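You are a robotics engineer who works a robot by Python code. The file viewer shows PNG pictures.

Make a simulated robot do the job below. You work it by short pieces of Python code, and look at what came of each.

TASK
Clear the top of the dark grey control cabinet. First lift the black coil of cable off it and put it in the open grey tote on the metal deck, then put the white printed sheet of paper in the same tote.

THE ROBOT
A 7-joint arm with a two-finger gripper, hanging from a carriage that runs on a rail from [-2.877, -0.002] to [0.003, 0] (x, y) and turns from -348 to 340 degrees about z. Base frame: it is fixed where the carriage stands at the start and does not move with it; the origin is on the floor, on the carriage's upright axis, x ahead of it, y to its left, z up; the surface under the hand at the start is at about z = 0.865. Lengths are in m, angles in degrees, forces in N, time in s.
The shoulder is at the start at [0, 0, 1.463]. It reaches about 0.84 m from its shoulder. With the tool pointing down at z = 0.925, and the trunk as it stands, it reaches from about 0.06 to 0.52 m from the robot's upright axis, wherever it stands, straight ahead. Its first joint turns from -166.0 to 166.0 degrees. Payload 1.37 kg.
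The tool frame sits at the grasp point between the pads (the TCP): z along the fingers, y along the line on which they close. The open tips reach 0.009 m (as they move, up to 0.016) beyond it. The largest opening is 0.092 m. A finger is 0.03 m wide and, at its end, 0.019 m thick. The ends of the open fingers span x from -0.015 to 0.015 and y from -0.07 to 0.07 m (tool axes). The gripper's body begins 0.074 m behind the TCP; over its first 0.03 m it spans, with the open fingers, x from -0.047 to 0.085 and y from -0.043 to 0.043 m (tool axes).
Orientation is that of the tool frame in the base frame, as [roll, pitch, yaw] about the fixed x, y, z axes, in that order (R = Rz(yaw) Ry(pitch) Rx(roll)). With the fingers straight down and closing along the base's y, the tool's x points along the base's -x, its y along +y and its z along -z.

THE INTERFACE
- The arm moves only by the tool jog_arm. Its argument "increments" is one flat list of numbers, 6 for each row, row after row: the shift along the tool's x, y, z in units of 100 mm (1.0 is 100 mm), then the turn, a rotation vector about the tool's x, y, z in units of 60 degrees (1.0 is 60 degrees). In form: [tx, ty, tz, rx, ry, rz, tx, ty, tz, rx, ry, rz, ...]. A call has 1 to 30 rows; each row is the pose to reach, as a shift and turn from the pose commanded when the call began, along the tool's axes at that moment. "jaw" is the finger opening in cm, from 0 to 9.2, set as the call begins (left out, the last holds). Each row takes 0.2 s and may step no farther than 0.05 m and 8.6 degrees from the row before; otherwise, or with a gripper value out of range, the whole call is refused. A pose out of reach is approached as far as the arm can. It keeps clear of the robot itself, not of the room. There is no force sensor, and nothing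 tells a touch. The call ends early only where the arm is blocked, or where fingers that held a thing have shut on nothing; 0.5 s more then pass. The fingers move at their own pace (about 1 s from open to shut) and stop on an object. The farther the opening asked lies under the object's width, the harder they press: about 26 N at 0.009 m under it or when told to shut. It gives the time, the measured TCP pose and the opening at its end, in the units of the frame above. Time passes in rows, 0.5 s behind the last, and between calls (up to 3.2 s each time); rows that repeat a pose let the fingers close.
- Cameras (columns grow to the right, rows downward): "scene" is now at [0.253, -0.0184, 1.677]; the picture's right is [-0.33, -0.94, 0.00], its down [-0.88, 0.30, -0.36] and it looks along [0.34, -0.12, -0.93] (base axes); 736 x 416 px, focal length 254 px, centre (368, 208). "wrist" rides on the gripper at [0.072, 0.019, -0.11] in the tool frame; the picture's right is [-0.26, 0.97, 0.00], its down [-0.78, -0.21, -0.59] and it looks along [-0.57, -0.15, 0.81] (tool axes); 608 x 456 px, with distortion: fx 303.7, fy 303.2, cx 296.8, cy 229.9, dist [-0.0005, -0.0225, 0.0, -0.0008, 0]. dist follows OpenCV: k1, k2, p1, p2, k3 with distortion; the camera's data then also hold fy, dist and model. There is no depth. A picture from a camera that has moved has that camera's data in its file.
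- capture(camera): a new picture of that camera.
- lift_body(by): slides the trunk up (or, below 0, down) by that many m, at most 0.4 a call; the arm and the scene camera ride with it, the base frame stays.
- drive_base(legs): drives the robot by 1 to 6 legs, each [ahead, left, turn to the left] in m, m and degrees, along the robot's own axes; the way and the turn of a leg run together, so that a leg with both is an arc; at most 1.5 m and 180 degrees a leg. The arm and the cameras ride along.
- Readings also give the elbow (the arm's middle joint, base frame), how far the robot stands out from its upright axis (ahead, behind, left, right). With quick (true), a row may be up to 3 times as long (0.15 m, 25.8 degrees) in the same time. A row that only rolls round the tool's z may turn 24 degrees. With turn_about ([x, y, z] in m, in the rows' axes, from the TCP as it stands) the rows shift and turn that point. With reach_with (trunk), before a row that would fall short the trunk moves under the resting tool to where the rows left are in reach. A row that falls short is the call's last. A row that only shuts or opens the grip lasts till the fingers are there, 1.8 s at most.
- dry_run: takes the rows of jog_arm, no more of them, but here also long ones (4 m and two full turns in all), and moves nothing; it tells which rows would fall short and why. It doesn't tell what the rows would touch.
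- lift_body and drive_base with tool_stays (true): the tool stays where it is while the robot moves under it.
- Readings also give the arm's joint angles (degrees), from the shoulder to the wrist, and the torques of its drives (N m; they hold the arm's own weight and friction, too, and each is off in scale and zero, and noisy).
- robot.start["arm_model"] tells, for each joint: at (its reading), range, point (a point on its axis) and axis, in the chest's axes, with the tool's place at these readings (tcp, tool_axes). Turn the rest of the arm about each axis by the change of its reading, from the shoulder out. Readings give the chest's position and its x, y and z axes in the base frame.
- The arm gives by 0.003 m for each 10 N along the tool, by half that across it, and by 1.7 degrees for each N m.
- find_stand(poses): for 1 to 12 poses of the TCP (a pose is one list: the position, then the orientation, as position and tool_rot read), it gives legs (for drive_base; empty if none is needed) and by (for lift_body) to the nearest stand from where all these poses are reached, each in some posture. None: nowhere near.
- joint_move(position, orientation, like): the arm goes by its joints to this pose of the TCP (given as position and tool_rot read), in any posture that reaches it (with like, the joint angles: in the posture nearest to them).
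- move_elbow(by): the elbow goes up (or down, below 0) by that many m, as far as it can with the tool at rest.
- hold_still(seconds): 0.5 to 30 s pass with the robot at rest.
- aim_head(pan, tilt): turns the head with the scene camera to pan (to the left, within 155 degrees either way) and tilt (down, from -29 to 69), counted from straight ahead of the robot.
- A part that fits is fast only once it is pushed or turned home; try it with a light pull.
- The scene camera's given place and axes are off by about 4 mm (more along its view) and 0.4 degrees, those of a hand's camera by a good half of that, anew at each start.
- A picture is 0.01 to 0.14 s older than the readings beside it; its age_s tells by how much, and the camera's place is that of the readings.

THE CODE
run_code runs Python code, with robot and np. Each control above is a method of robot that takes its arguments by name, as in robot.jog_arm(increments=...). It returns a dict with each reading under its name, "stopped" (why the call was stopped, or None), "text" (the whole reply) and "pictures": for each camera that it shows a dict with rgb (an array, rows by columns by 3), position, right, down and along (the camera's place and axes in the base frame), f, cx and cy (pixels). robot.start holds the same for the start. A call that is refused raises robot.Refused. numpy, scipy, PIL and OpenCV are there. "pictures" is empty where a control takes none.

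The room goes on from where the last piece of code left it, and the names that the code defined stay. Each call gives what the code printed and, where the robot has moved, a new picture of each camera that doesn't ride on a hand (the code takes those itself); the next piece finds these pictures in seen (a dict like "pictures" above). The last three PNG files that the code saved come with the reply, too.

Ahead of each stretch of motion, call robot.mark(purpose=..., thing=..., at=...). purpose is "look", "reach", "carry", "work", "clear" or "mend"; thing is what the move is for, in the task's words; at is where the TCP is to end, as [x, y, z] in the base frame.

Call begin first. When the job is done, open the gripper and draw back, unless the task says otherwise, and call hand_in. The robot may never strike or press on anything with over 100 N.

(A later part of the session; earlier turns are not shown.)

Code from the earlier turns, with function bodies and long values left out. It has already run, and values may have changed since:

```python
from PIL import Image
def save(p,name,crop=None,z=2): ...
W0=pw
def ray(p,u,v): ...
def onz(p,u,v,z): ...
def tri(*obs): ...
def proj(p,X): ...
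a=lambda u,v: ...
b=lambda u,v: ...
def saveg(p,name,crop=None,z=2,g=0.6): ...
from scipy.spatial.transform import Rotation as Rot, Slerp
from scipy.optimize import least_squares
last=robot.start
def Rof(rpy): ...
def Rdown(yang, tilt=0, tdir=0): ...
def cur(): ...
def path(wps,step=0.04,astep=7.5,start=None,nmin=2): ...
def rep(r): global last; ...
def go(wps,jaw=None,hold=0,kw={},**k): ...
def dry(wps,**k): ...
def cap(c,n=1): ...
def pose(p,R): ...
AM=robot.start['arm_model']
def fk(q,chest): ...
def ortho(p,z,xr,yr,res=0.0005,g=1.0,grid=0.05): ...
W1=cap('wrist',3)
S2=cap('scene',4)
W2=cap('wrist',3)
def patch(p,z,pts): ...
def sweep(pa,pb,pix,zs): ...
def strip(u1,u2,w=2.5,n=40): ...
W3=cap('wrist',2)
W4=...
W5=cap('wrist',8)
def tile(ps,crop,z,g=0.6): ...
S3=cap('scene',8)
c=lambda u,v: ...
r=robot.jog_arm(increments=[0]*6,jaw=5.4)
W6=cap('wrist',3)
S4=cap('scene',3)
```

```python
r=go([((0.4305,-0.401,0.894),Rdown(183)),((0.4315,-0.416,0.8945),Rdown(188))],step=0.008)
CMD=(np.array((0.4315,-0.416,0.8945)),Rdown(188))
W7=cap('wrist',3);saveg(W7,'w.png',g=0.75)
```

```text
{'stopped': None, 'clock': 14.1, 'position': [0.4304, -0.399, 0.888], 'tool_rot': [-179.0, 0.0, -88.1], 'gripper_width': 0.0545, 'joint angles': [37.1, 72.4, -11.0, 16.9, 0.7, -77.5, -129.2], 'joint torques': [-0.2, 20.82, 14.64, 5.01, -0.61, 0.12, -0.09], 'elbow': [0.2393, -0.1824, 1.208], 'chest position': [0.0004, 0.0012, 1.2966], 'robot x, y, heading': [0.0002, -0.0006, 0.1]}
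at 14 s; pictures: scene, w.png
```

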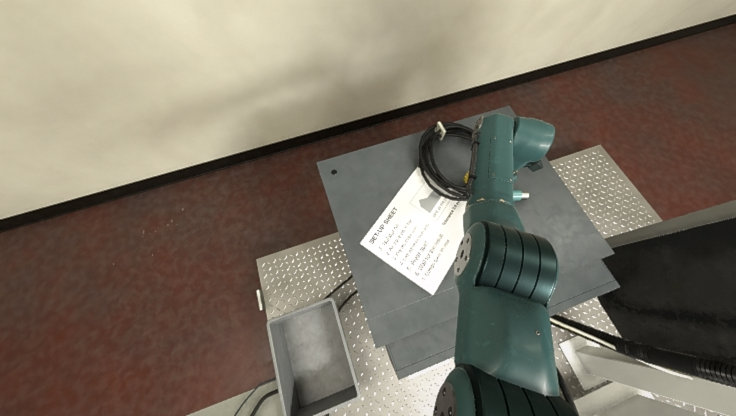

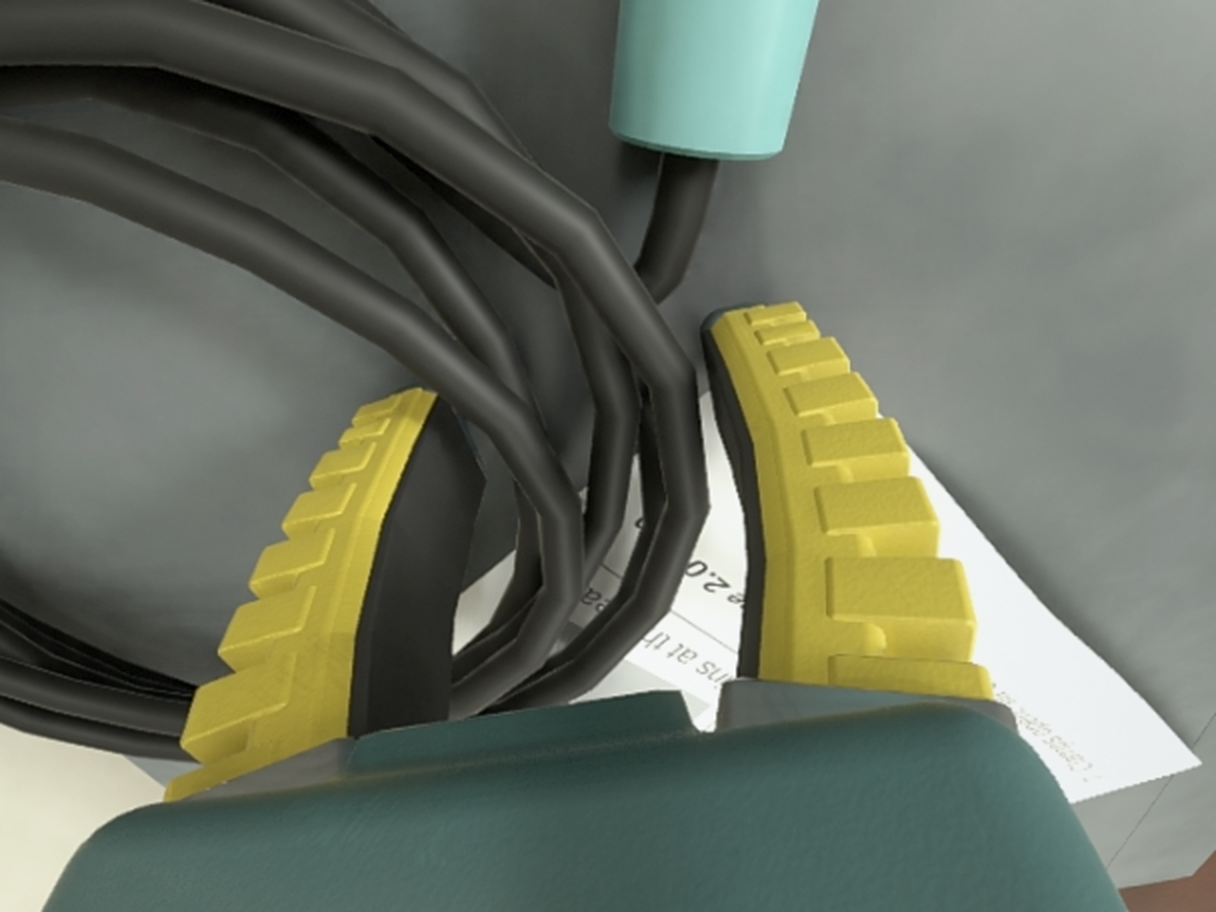

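```python
print(r['text'])
wp=[((0.4305,-0.401,0.894),Rdown(183)),((0.4315,-0.416,0.8945),Rdown(188))]
print(path(wp,step=0.008))
dry(wp,step=0.008)
```

```text
clock: 14.1
position: [0.4304, -0.399, 0.888]
tool_rot: [-179.0, 0.0, -88.1]
gripper_width: 0.0545
joint angles: [37.1, 72.4, -11.0, 16.9, 0.7, -77.5, -129.2]
joint torques: [-0.2, 20.82, 14.64, 5.01, -0.61, 0.12, -0.09]
elbow: [0.2393, -0.1824, 1.208]
out of reach, approached as far as the arm can: row 1 (row 1: the arm is stretched; short by 0.006 m and 2.0 degrees)
joints allow a turn about the tool's z of: [300.0, -40.0]
trunk travel left (down, up): [-0.336, 0.324]
robot x, y, heading: [0.0002, -0.0006, 0.1]
stands out: [0.509, 0.094, 0.104, 0.497]
chest position: [0.0004, 0.0012, 1.2966]
chest axes: [[1.0, 0.0, 0.0], [0.0, 1.0, 0.0], [0.0, 0.0, 1.0]]
head pan, tilt: [-19.1, 68.8]
[[ 0.0239 -0.0015 -0.0605 -0.0167 -0.0002 -0.0227]
 [ 0.0799 -0.0033 -0.064  -0.0167 -0.0005 -0.0622]
 [ 0.1703 -0.0065 -0.0649 -0.0167 -0.0009 -0.1017]]
3 rows would fall short: row 2, 3 (row 2: the arm is stretched; short by 0.007 m and 2.0 degrees; the last pose is in reach with the trunk moved by -0.05 m; with reach_with the robot looks for a place from which the rows are in reach)
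at 14 s; pictures: scene
```

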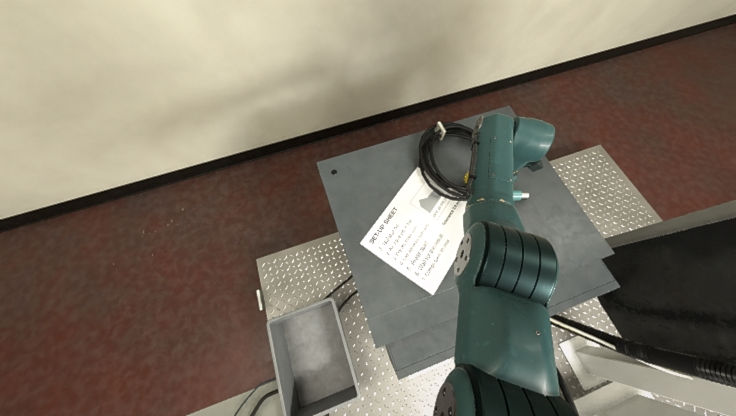

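```python
def rep(r):
    global last
    last=r
    print({k:r.get(k) for k in ('stopped','clock','position','tool_rot','gripper_width','joint angles','joint torques','elbow','chest position','robot x, y, heading')})
    for l in r['text'].split('\n'):
        if l.split(':')[0] not in ('clock','position','tool_rot','gripper_width','joint angles','joint torques','elbow','chest position','robot x, y, heading','chest axes','head pan, tilt','stands out'): print('  >',l)
r=robot.lift_body(by=-0.045,tool_stays=True);rep(r)
dry(wp,step=0.008)
r=go(wp,step=0.008)
W7=cap('wrist',3);saveg(W7,'w.png',g=0.75)
```

```text
{'stopped': None, 'clock': 15.6, 'position': [0.4305, -0.399, 0.888], 'tool_rot': [-179.0, 0.0, -88.1], 'gripper_width': 0.0545, 'joint angles': [37.0, 90.1, -19.2, 1.1, 0.7, -71.2, -129.3], 'joint torques': [-0.18, 21.03, 14.72, 5.21, -0.56, 0.02, -0.09], 'elbow': [0.2492, -0.1905, 1.2372], 'chest position': [0.0005, 0.0003, 1.2532], 'robot x, y, heading': [0.0002, -0.0006, 0.1]}
  > trunk travel left (down, up): [-0.291, 0.369]
3 rows every row is in reach
{'stopped': None, 'clock': 16.6, 'position': [0.4313, -0.4137, 0.8973], 'tool_rot': [179.9, -0.2, -82.3], 'gripper_width': 0.0545, 'joint angles': [38.0, 77.0, -12.8, 20.4, -0.1, -84.5, -135.6], 'joint torques': [-0.13, 21.78, 14.7, 5.22, -0.63, 0.15, -0.16], 'elbow': [0.2405, -0.1871, 1.1813], 'chest position': [0.0004, -0.0003, 1.2524], 'robot x, y, heading': [0.0002, -0.0006, 0.1]}
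  > joints allow a turn about the tool's z of: [300.0, -30.0]
  > trunk travel left (down, up): [-0.291, 0.369]
at 17 s; pictures: scene, w.png
```

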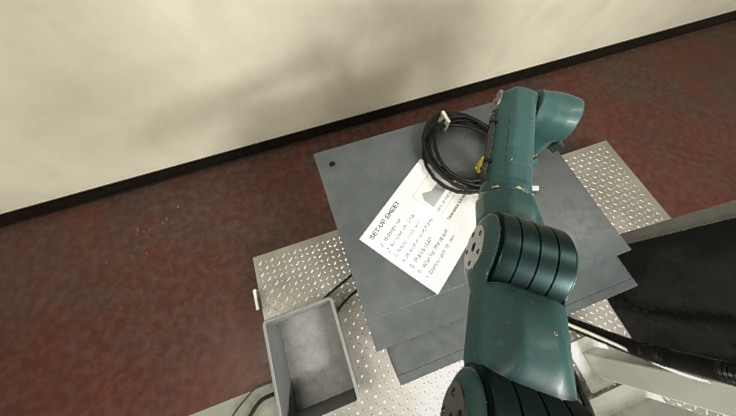

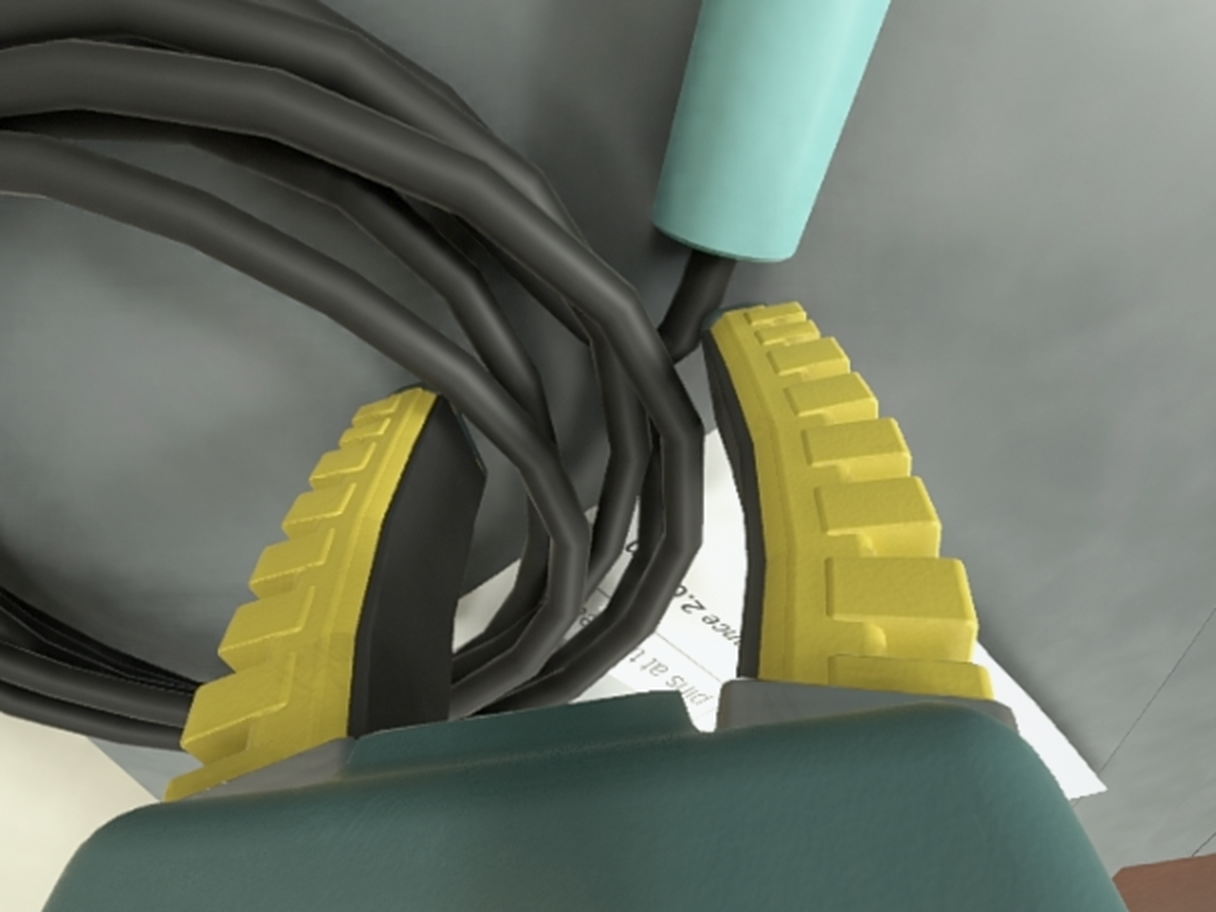

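```python
r=robot.jog_arm(increments=[0.02,0,0.025,0,0,0]*5,jaw=0);rep(r)
W8=cap('wrist',2)
if 0.02<r['gripper_width']<0.036:
    robot.mark(purpose='carry',thing='black coil of cable',at=[0.055,0.26,0.2])
    r=go([((0.428,-0.408,0.965),Rdown(188))],step=0.02)
W9=cap('wrist',2);tile([W8,W9],(0,0,608,456),1,0.75).save('t.png')
```

```text
{'stopped': None, 'clock': 17.7, 'position': [0.4299, -0.4146, 0.8958], 'tool_rot': [-179.9, -0.2, -82.3], 'gripper_width': 0.0285, 'joint angles': [38.1, 79.5, -13.5, 16.5, -0.1, -82.2, -135.7], 'joint torques': [0.03, 19.58, 12.94, 4.28, -0.54, 0.33, -0.19], 'elbow': [0.244, -0.1917, 1.1923], 'chest position': [-0.0001, 0.0003, 1.2525], 'robot x, y, heading': [0.0002, -0.0006, 0.1]}
  > joints allow a turn about the tool's z of: [0.0, 0.0]
  > trunk travel left (down, up): [-0.291, 0.369]
{'stopped': None, 'clock': 19.6, 'position': [0.4283, -0.4075, 0.9635], 'tool_rot': [179.7, 0.2, -82.1], 'gripper_width': 0.0275, 'joint angles': [37.7, 102.3, -26.1, 1.9, 0.0, -78.4, -135.6], 'joint torques': [-0.51, 24.7, 18.0, 6.84, -0.39, 0.35, -0.13], 'elbow': [0.2474, -0.1926, 1.28], 'chest position': [-0.0006, 0.0006, 1.2524], 'robot x, y, heading': [0.0002, -0.0006, 0.1]}
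  > joints allow a turn about the tool's z of: [300.0, -30.0]
  > trunk travel left (down, up): [-0.291, 0.369]
at 20 s; pictures: scene, t.png
```

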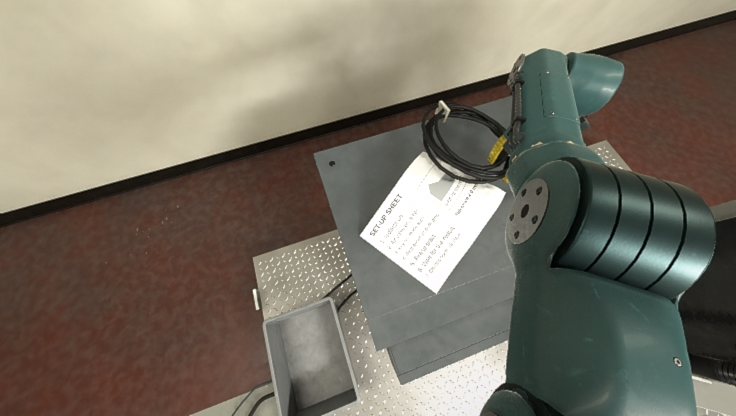

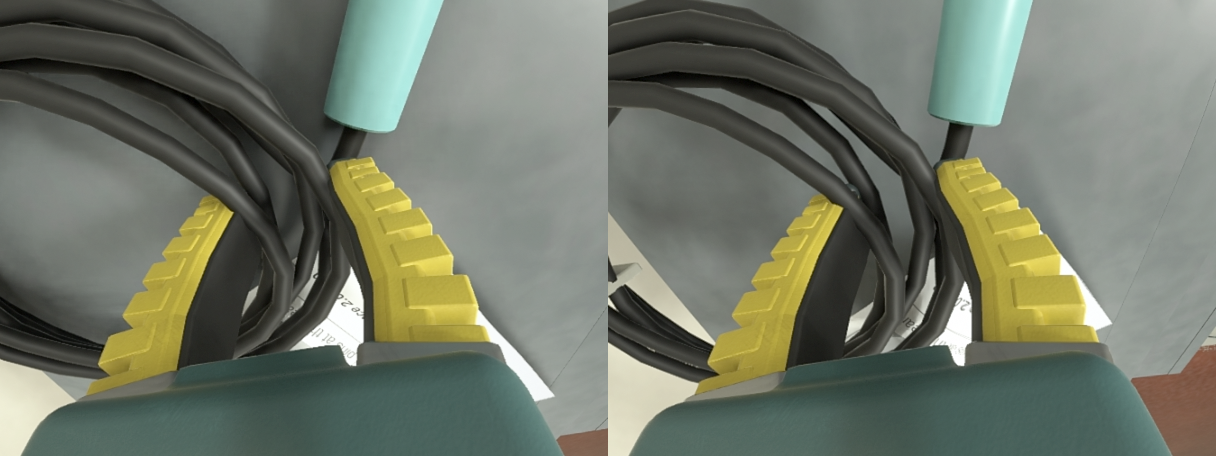

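```python
S5=cap('scene',8);W9=cap('wrist',6)
saveg(S5,'a.png',(350,90,530,300),6,g=1.0);saveg(W9,'w.png',g=0.7)
print(S5['position'])
for n,X in dict(c3=(0.382,-0.404,0.868),c4=(0.565,-0.287,0.868)).items(): print(n,(proj(S5,X)+.5-(350,90))*6,proj(W9,X)*2)
```

```text
[ 0.2528 -0.0183  1.4655]
c3 [869.7546 675.3188] [729.1057 274.2462]
c4 [443.4611 403.0261] [343.4012 561.2933]
at 20 s; pictures: a.png, w.png
```

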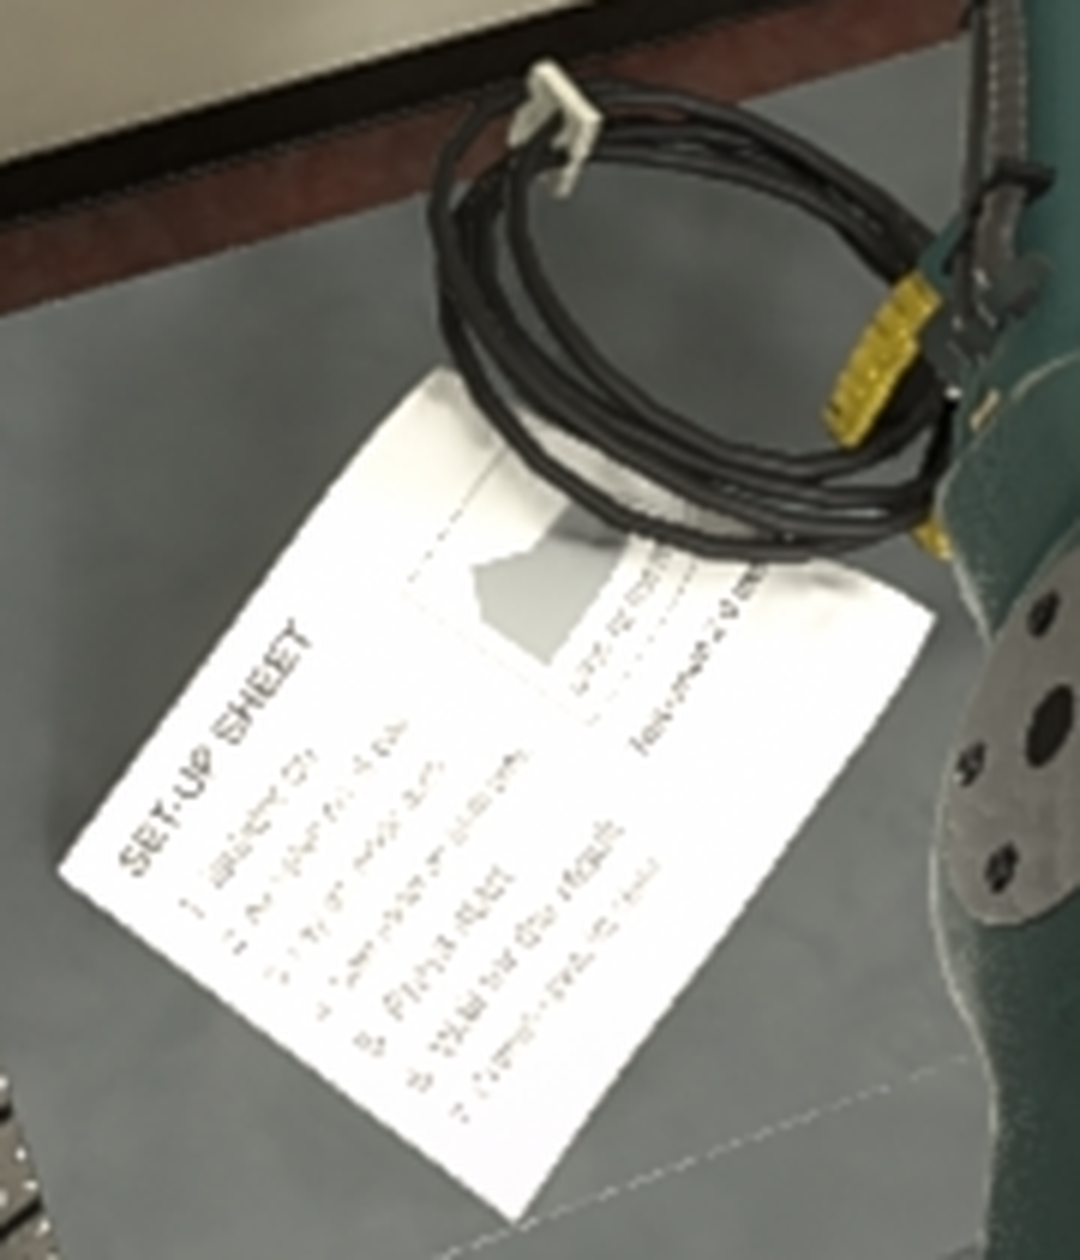

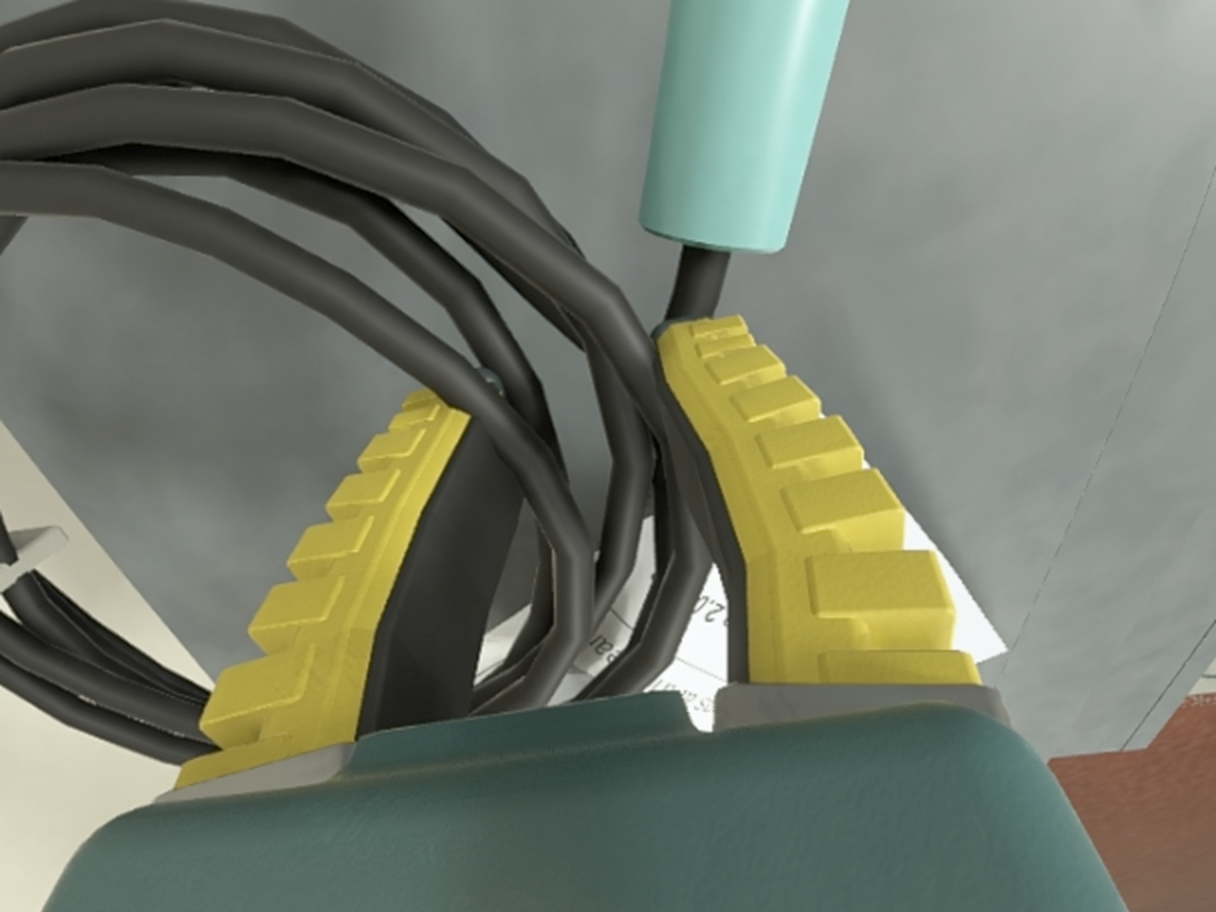

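```python
saveg(W0,'w0.png',(0,160,140,350),6,g=0.5)
saveg(W2,'w2.png',(200,130,380,330),6,g=0.6)
tile([W3,W9],(210,200,370,370),5,0.6).save('t.png')
```

```text
at 20 s; pictures: w0.png, w2.png, t.png
```

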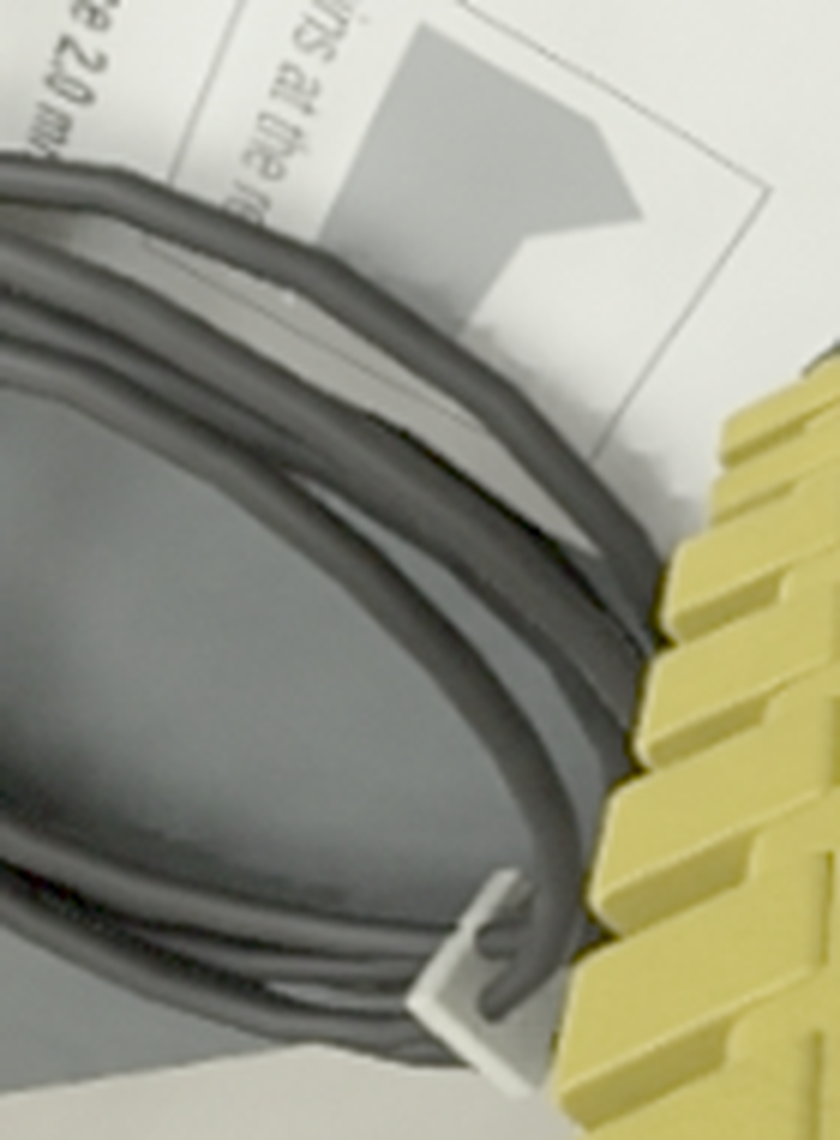

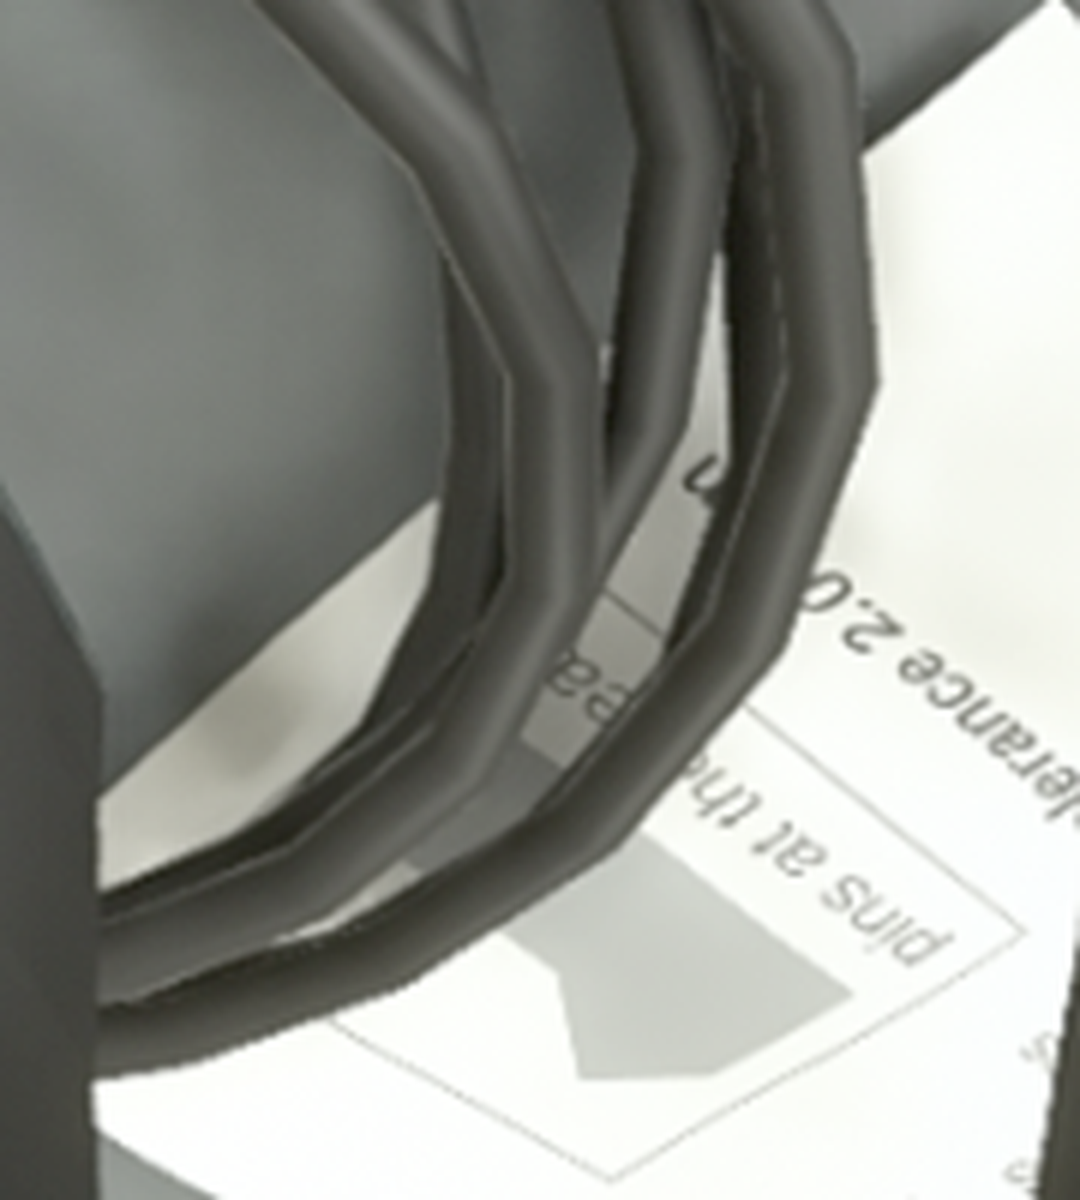

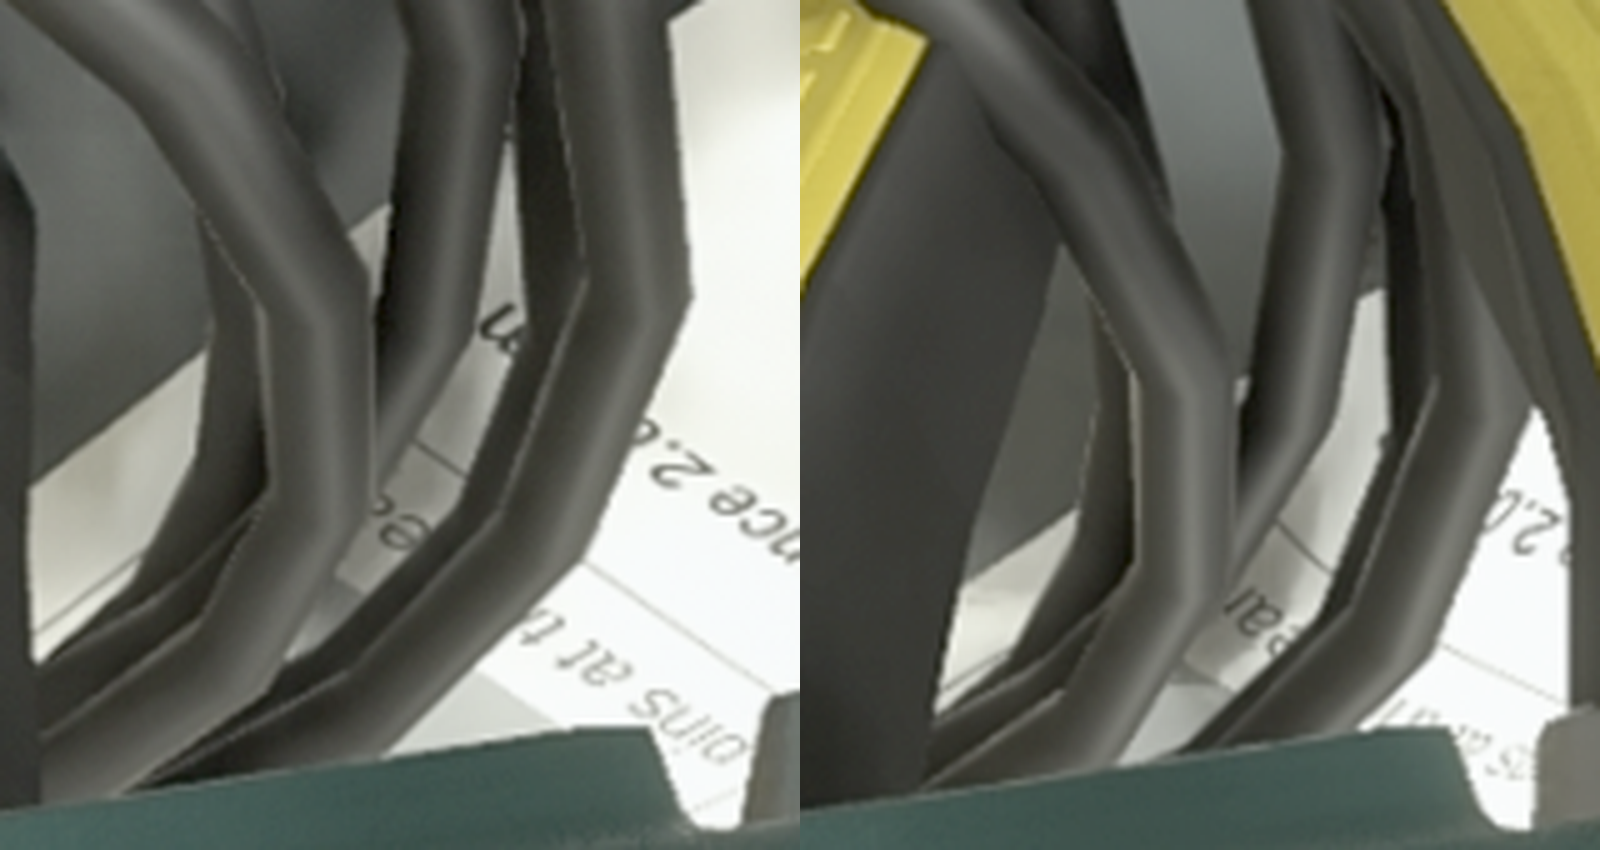

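```python
robot.mark(purpose='mend',thing='black coil of cable',at=[0.424,-0.406,0.894])
wp=[((0.424,-0.406,0.8935),Rdown(188))]
dry(wp,step=0.015)
r=go(wp,step=0.015)
r=robot.jog_arm(increments=[0]*6,jaw=5.8);rep(r)
W10=cap('wrist',2)
robot.mark(purpose='mend',thing='white printed sheet of paper',at=[0.35,-0.2,0.878])
r=robot.lift_body(by=0.06);rep(r)
W11=cap('wrist',3);saveg(W11,'w.png',g=0.75)
```

```text
5 rows every row is in reach
{'stopped': None, 'clock': 21.3, 'position': [0.4266, -0.4074, 0.8948], 'tool_rot': [-179.0, -0.5, -81.8], 'gripper_width': 0.0274, 'joint angles': [38.0, 92.7, -25.5, 7.3, 0.4, -73.5, -136.3], 'joint torques': [-0.82, 19.87, 14.24, 4.98, -0.41, 0.8, 0.06], 'elbow': [0.2476, -0.1932, 1.2308], 'chest position': [-0.0005, 0.0004, 1.2526], 'robot x, y, heading': [0.0002, -0.0006, 0.1]}
  > joints allow a turn about the tool's z of: [300.0, -30.0]
  > trunk travel left (down, up): [-0.291, 0.369]
{'stopped': None, 'clock': 22.1, 'position': [0.4256, -0.4074, 0.8939], 'tool_rot': [-179.8, -0.1, -81.7], 'gripper_width': 0.0588, 'joint angles': [37.9, 91.7, -25.1, 8.0, 0.1, -74.3, -136.1], 'joint torques': [-0.24, 21.0, 15.01, 4.9, -0.61, 0.02, -0.06], 'elbow': [0.2477, -0.1945, 1.2269], 'chest position': [-0.0003, 0.0003, 1.2524], 'robot x, y, heading': [0.0002, -0.0006, 0.1]}
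  > joints allow a turn about the tool's z of: [300.0, -30.0]
  > trunk travel left (down, up): [-0.291, 0.369]
{'stopped': None, 'clock': 23.7, 'position': [0.4255, -0.407, 0.9515], 'tool_rot': [-179.9, 0.0, -81.7], 'gripper_width': 0.0588, 'joint angles': [37.9, 93.0, -24.3, 5.8, 0.0, -74.2, -136.1], 'joint torques': [-0.14, 21.49, 14.6, 5.21, -0.56, 0.14, -0.12], 'elbow': [0.2463, -0.1936, 1.2882], 'chest position': [0.0001, -0.0008, 1.3022], 'robot x, y, heading': [0.0002, -0.0006, 0.1]}
  > trunk travel left (down, up): [-0.341, 0.319]
at 24 s; pictures: scene, w.png
```

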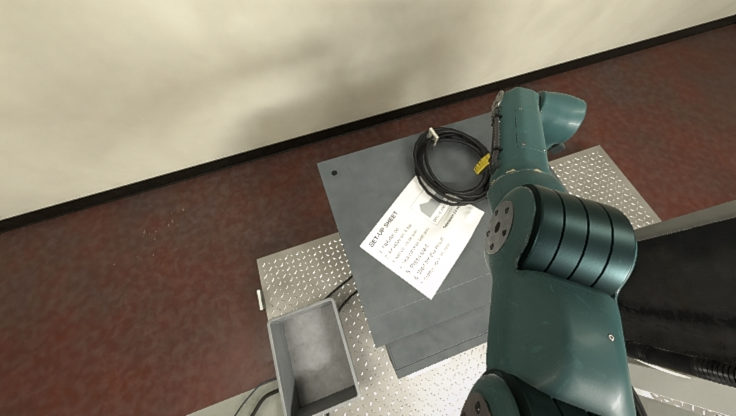

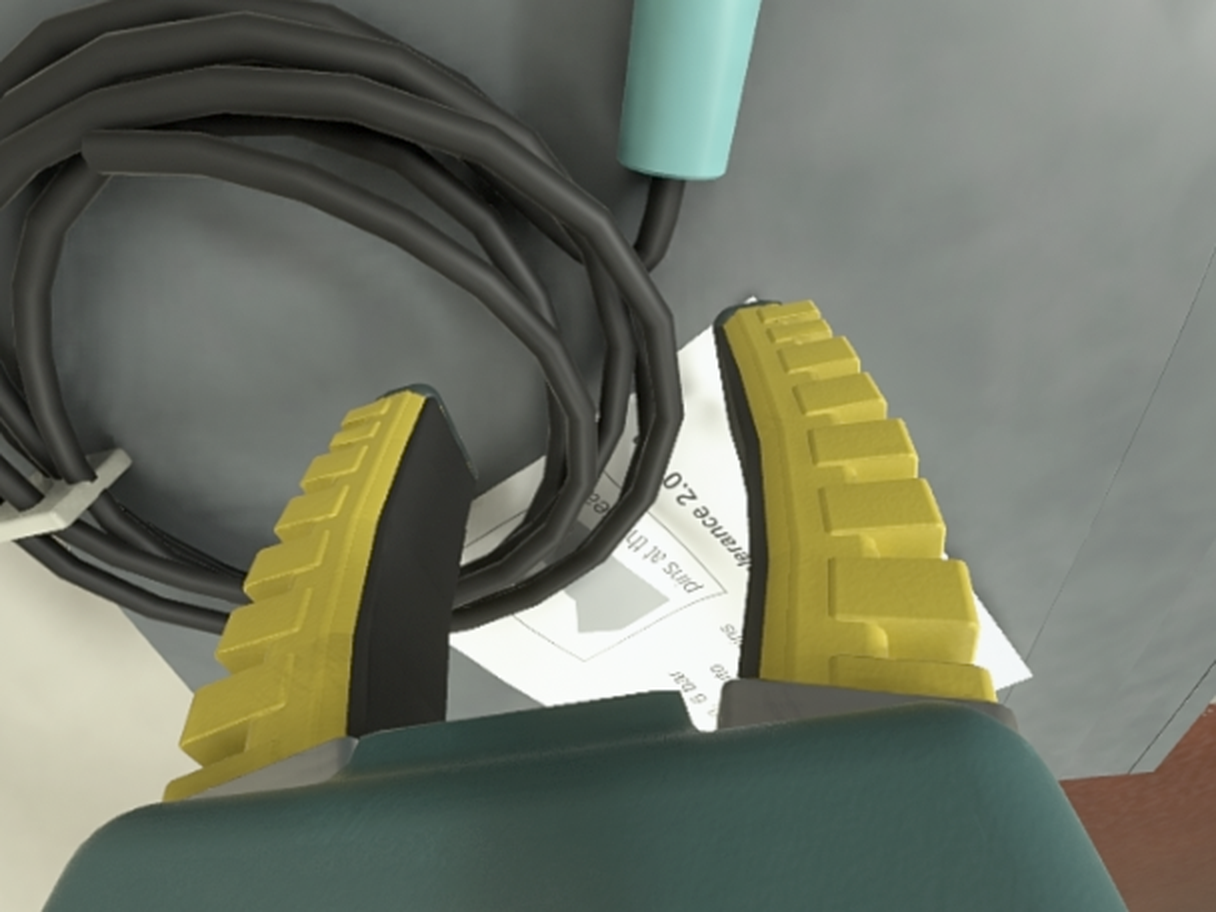

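```python
S6=cap('scene',5)
Image.fromarray(ortho(S6,0.872,(0.15,0.72),(-0.6,0.02),res=0.0006,g=1.0)).save('o.png')
wp=[((0.408,-0.29,0.945),Rdown(180)),((0.40,-0.255,0.915),Rdown(178)),((0.40,-0.255,0.878),Rdown(178)),((0.35,-0.195,0.878),Rdown(178))]
dry(wp,step=0.03)
dry(wp+[((0.36,-0.21,0.905),Rdown(178)),((0.40,-0.30,0.945),Rdown(180)),((0.425,-0.39,0.945),Rdown(182))],step=0.03)
```

```text
12 rows would fall short: row 1, 2, 3, 4, 5, 6, 7, 8, 9, 10, 11, 12 (row 1: joint 3, 4 at its end (1 is at the shoulder); short by 0.006 m and 0.0 degrees; another posture of the arm reaches the last pose; with reach_with the robot looks for a place from which the rows are in reach)
19 rows would fall short: row 1, 2, 3, 4, 5, 6, 7, 8, 9, 10, 11, 12, 13, 14, 15, 16, 17, 18, 19 (row 1: joint 3, 4 at its end (1 is at the shoulder); short by 0.008 m and 0.0 degrees; another posture of the arm reaches the last pose; with reach_with the robot looks for a place from which the rows are in reach)
at 24 s; pictures: scene, o.png
```

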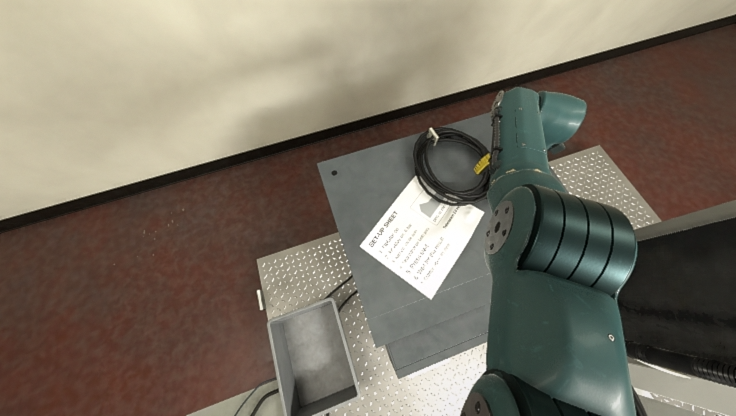

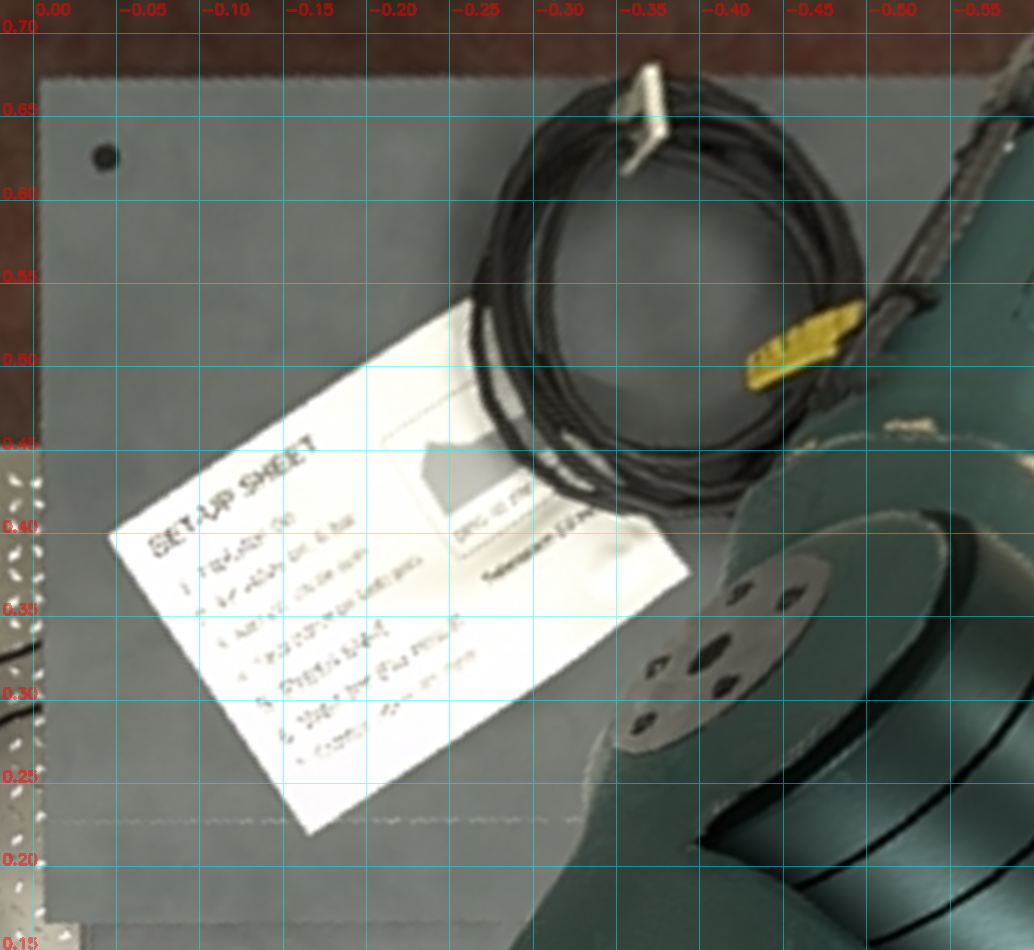

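```python
r=robot.move_elbow(by=-0.09);rep(r)
wp=[((0.405,-0.29,0.945),Rdown(180)),((0.392,-0.248,0.915),Rdown(178)),((0.392,-0.248,0.878),Rdown(178)),((0.352,-0.185,0.878),Rdown(178))]
dry(wp,step=0.03)
dry(wp+[((0.36,-0.21,0.905),Rdown(178)),((0.40,-0.30,0.945),Rdown(180)),((0.425,-0.39,0.945),Rdown(182))],step=0.03)
```

```text
{'stopped': None, 'clock': 24.2, 'position': [0.4249, -0.4073, 0.9527], 'tool_rot': [-179.9, 0.0, -81.7], 'gripper_width': 0.0588, 'joint angles': [37.9, 93.3, -24.4, 5.5, 0.1, -74.1, -136.1], 'joint torques': [-0.38, 20.69, 14.89, 4.82, -0.56, 0.07, -0.09], 'elbow': [0.2495, -0.1922, 1.2887], 'chest position': [0.0002, -0.0009, 1.3022], 'robot x, y, heading': [0.0002, -0.0006, 0.1]}
  > out of reach, approached as far as the arm can: row 1
  > trunk travel left (down, up): [-0.341, 0.319]
11 rows would fall short: row 1, 2, 3, 4, 5, 6, 7, 8, 9, 10, 11 (row 1: joint 3, 4 at its end (1 is at the shoulder); short by 0.008 m and 0.0 degrees; another posture of the arm reaches the last pose; with reach_with the robot looks for a place from which the rows are in reach)
19 rows would fall short: row 1, 2, 3, 4, 5, 6, 7, 8, 9, 10, 11, 12, 13, 14, 15, 16, 17, 18, 19 (row 1: joint 3, 4 at its end (1 is at the shoulder); short by 0.008 m and 0.0 degrees; another posture of the arm reaches the last pose; with reach_with the robot looks for a place from which the rows are in reach)
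at 24 s; pictures: scene
```

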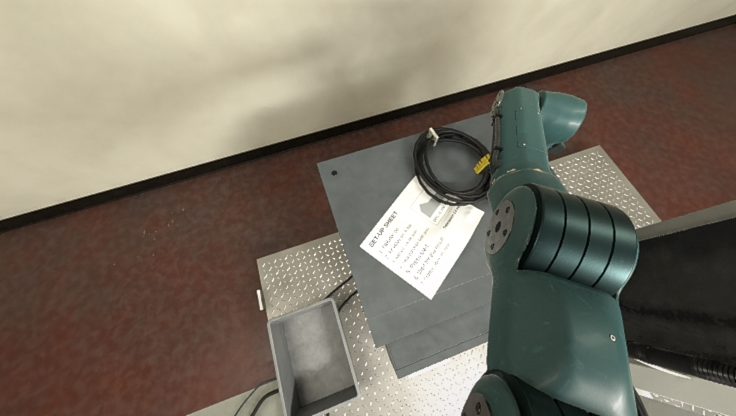

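```python
LO,HI=np.array(AM['range']).T
def ik(p,R,chest,q0,w=1e-5):
    q0=np.clip(np.array(q0,float),LO+.01,HI-.01)
    def f(q):
        P,T=fk(q,chest)
        return np.r_[P[-1]-p,0.2*(Rot.from_matrix(T).inv()*R).as_rotvec(),w*(q-q0)]
    s=least_squares(f,q0,bounds=(LO,HI));return s.x,np.linalg.norm(s.fun[:6])
q0=np.array(last['joint angles']);ch=last['chest position']
print(fk(q0,ch)[0][-1])
for z in (0.878,0.92,0.94,0.955):
  for j3 in (-15,0):
    q,e=ik(np.array((0.392,-0.248,z)),Rdown(178),ch,[25,35,j3,80,0,-110,-113]);print(z,q.round(1),round(e,4))
    print('   ',np.array([fk(q0+(q-q0)*t,ch)[0][-1] for t in np.linspace(0,1,6)]).round(3).tolist())
print(ik(np.array((0.352,-0.185,0.878)),Rdown(178),ch,[25,35,-15,80,0,-110,-113]))
```

```text
[ 0.4257 -0.4082  0.9526]
0.878 [  24.7   32.8  -11.9   88.4    0.  -109.2 -112.7] 0.0
    [[0.426, -0.408, 0.953], [0.447, -0.39, 0.928], [0.454, -0.363, 0.906], [0.448, -0.329, 0.89], [0.427, -0.29, 0.88], [0.392, -0.248, 0.878]]
0.878 [  24.7   27.8   -1.9   83.     0.  -109.  -112.7] 0.0
    [[0.426, -0.408, 0.953], [0.447, -0.391, 0.927], [0.455, -0.364, 0.905], [0.448, -0.329, 0.889], [0.427, -0.29, 0.879], [0.392, -0.248, 0.878]]
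0.92 [  24.7   23.7   11.2   80.1    0.  -115.  -112.7] 0.0
    [[0.426, -0.408, 0.953], [0.449, -0.392, 0.936], [0.458, -0.366, 0.923], [0.451, -0.331, 0.915], [0.429, -0.291, 0.914], [0.392, -0.248, 0.92]]
0.92 [  24.7   23.7   11.2   80.1    0.  -115.  -112.7] 0.0
    [[0.426, -0.408, 0.953], [0.449, -0.392, 0.936], [0.458, -0.366, 0.923], [0.451, -0.331, 0.915], [0.429, -0.291, 0.914], [0.392, -0.248, 0.92]]
0.94 [  24.7   15.8   31.2   68.     0.  -115.  -112.7] 0.0
    [[0.426, -0.408, 0.953], [0.45, -0.393, 0.938], [0.459, -0.366, 0.928], [0.451, -0.331, 0.924], [0.429, -0.291, 0.927], [0.392, -0.248, 0.94]]
0.94 [  24.7   15.8   31.2   68.     0.  -115.  -112.7] 0.0
    [[0.426, -0.408, 0.953], [0.45, -0.393, 0.938], [0.459, -0.366, 0.928], [0.451, -0.331, 0.924], [0.429, -0.291, 0.927], [0.392, -0.248, 0.94]]
0.955 [  24.7   12.5   41.4   61.1    0.  -115.  -112.7] 0.0
    [[0.426, -0.408, 0.953], [0.45, -0.393, 0.94], [0.459, -0.366, 0.932], [0.452, -0.331, 0.931], [0.429, -0.291, 0.938], [0.392, -0.248, 0.955]]
0.955 [  24.7   12.5   41.4   61.1    0.  -115.  -112.7] 0.0
    [[0.426, -0.408, 0.953], [0.45, -0.393, 0.94], [0.459, -0.366, 0.932], [0.452, -0.331, 0.931], [0.429, -0.291, 0.938], [0.392, -0.248, 0.955]]
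(array([  18.8735,   15.1112,   -0.5795,  100.4726,    0.0003, -114.9989,
       -106.8734]), np.float64(6.451676864070144e-06))
at 24 s; pictures: none, as the robot has not moved
```

```python
p=np.array((0.405,-0.325,0.958));R=Rdown(182)
q,e=ik(p,R,ch,[32,50,-5,60,0,-105,-124]);print(q,e)
zz=np.array([fk(q0+(q-q0)*t,ch)[0][-1] for t in np.linspace(0,1,11)]);print(zz[:,2].min())
assert zz[:,2].min()>0.937
ps=pose(p,R)
r=robot.joint_move(position=ps[:3],orientation=ps[3:],like=[float(x) for x in q]);rep(r)
wp=[((0.394,-0.258,0.925),Rdown(178)),((0.392,-0.248,0.895),Rdown(178)),((0.392,-0.248,0.878),Rdown(178)),((0.352,-0.185,0.878),Rdown(178))]
dry(wp,step=0.03)
dry(wp+[((0.362,-0.205,0.90),Rdown(178)),((0.40,-0.30,0.945),Rdown(180)),((0.425,-0.39,0.945),Rdown(182))],step=0.03)
```

```text
[  31.9944   42.3147   -0.5689   72.3645    0.0006 -114.1062 -123.9942] 9.997702978256573e-07
0.946991276595678
{'stopped': None, 'clock': 26.6, 'position': [0.4044, -0.3258, 0.9571], 'tool_rot': [-179.8, 0.2, -88.0], 'gripper_width': 0.0588, 'joint angles': [32.2, 47.4, -11.0, 77.9, 0.2, -114.2, -124.1], 'joint torques': [-0.22, 17.95, 12.9, 4.88, -0.46, 0.05, -0.13], 'elbow': [0.1995, -0.1259, 1.0907], 'chest position': [-0.0, 0.001, 1.3043], 'robot x, y, heading': [0.0002, -0.0006, 0.1]}
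  > trunk travel left (down, up): [-0.341, 0.319]
8 rows every row is in reach
18 rows every row is in reach
at 27 s; pictures: scene
```

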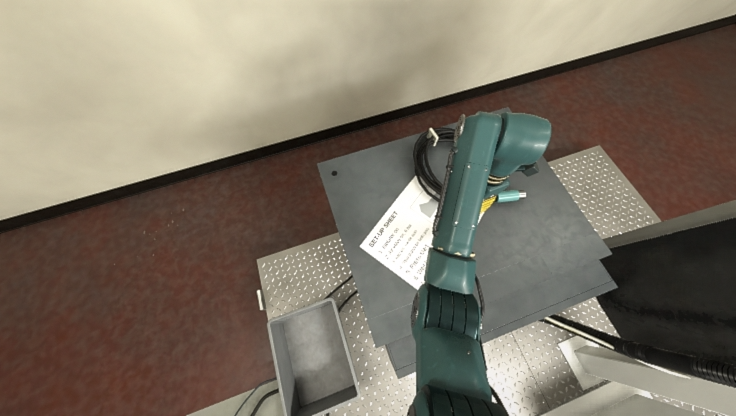

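```python
r=go([((0.394,-0.258,0.925),Rdown(178)),((0.392,-0.248,0.893),Rdown(178))],step=0.025)
W12=cap('wrist',2)
r=robot.jog_arm(increments=[0,0,0.06,0,0,0, 0,0,0.10,0,0,0, 0,0,0.125,0,0,0]);rep(r)
W13=cap('wrist',2);tile([W12,W13],(0,0,608,456),1,1.2).save('t.png')
```

```text
{'stopped': None, 'clock': 28.2, 'position': [0.3932, -0.2473, 0.8941], 'tool_rot': [179.8, -0.3, -91.7], 'gripper_width': 0.0588, 'joint angles': [24.6, 24.3, 7.2, 79.2, -0.4, -110.8, -113.0], 'joint torques': [0.11, 14.69, 13.06, 5.37, -0.56, 0.02, -0.12], 'elbow': [0.1612, -0.0737, 1.0439], 'chest position': [-0.0, 0.0009, 1.3043], 'robot x, y, heading': [0.0002, -0.0006, 0.1]}
  > joints allow a turn about the tool's z of: [280.0, -60.0]
  > trunk travel left (down, up): [-0.342, 0.318]
{'stopped': None, 'clock': 29.2, 'position': [0.3933, -0.249, 0.8821], 'tool_rot': [179.8, -0.3, -91.7], 'gripper_width': 0.0588, 'joint angles': [24.6, 24.0, 6.4, 78.3, -0.4, -108.8, -113.1], 'joint torques': [-0.4, 13.52, 12.44, 5.47, -0.51, 0.27, -0.04], 'elbow': [0.1553, -0.0714, 1.044], 'chest position': [-0.0, 0.001, 1.3043], 'robot x, y, heading': [0.0002, -0.0006, 0.1]}
  > joints allow a turn about the tool's z of: [280.0, -60.0]
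  > trunk travel left (down, up): [-0.342, 0.318]
at 29 s; pictures: scene, t.png
```

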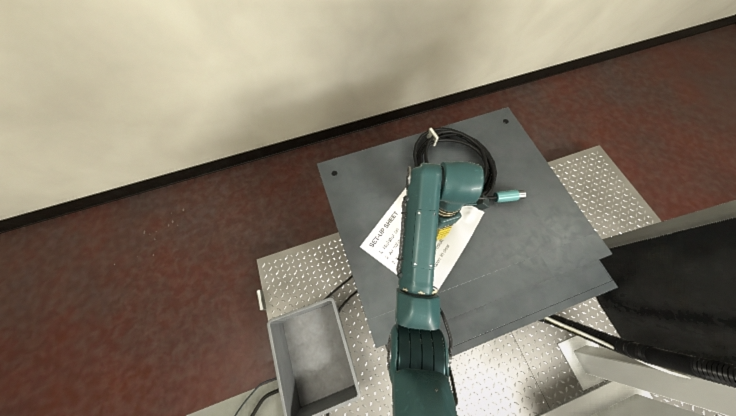

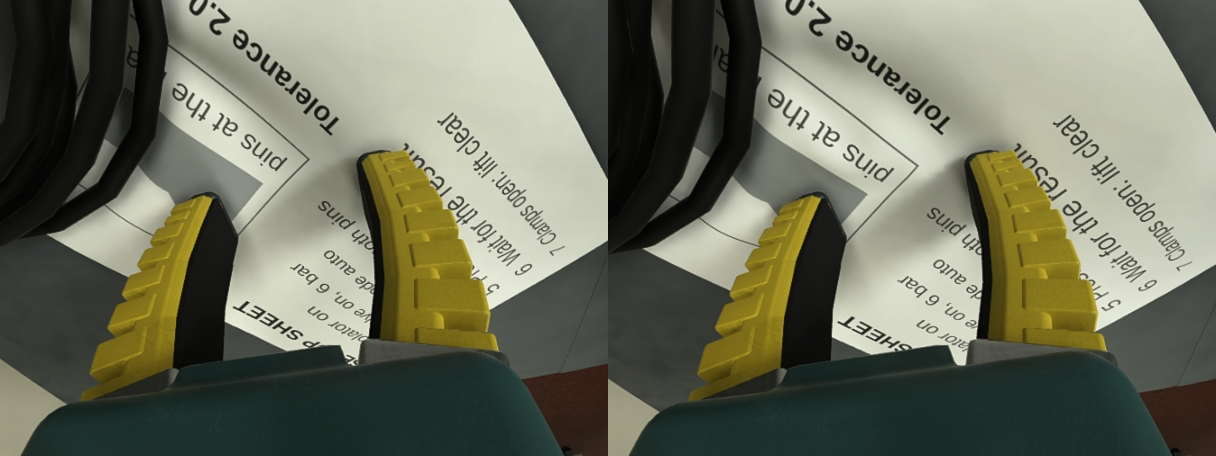

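```python
r=robot.jog_arm(increments=[0,0,0.035,0,0,0]);rep(r)
F=(14.6-r['joint torques'][1])/0.46;print('F~',F)
W14=cap('wrist',2)
if 3<F<25:
    p0,R0=cur()
    r=go([(p0+(-0.04,0.063,0),R0)],step=0.009)
W15=cap('wrist',2);tile([W14,W15],(0,0,608,456),1,1.0).save('t.png')
```

```text
{'stopped': None, 'clock': 29.9, 'position': [0.3936, -0.249, 0.8819], 'tool_rot': [179.9, -0.5, -91.7], 'gripper_width': 0.0591, 'joint angles': [24.6, 23.9, 6.4, 78.4, -0.4, -108.6, -113.0], 'joint torques': [0.27, 11.62, 11.27, 4.05, -0.26, 0.28, -0.12], 'elbow': [0.1554, -0.0713, 1.0449], 'chest position': [-0.0, 0.001, 1.3044], 'robot x, y, heading': [0.0002, -0.0006, 0.1]}
  > joints allow a turn about the tool's z of: [280.0, -60.0]
  > trunk travel left (down, up): [-0.342, 0.318]
F~ 6.478260869565218
{'stopped': None, 'clock': 32.1, 'position': [0.3534, -0.1863, 0.8818], 'tool_rot': [-179.9, -0.7, -91.7], 'gripper_width': 0.0588, 'joint angles': [18.8, 9.9, 10.6, 93.8, -0.5, -114.1, -107.3], 'joint torques': [-1.52, 8.5, 9.56, 3.43, 0.13, -0.48, -0.02], 'elbow': [0.1085, -0.0367, 1.0148], 'chest position': [0.0003, 0.0006, 1.3043], 'robot x, y, heading': [0.0002, -0.0006, 0.1]}
  > joints allow a turn about the tool's z of: [270.0, -60.0]
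  > trunk travel left (down, up): [-0.342, 0.318]
at 32 s; pictures: scene, t.png
```

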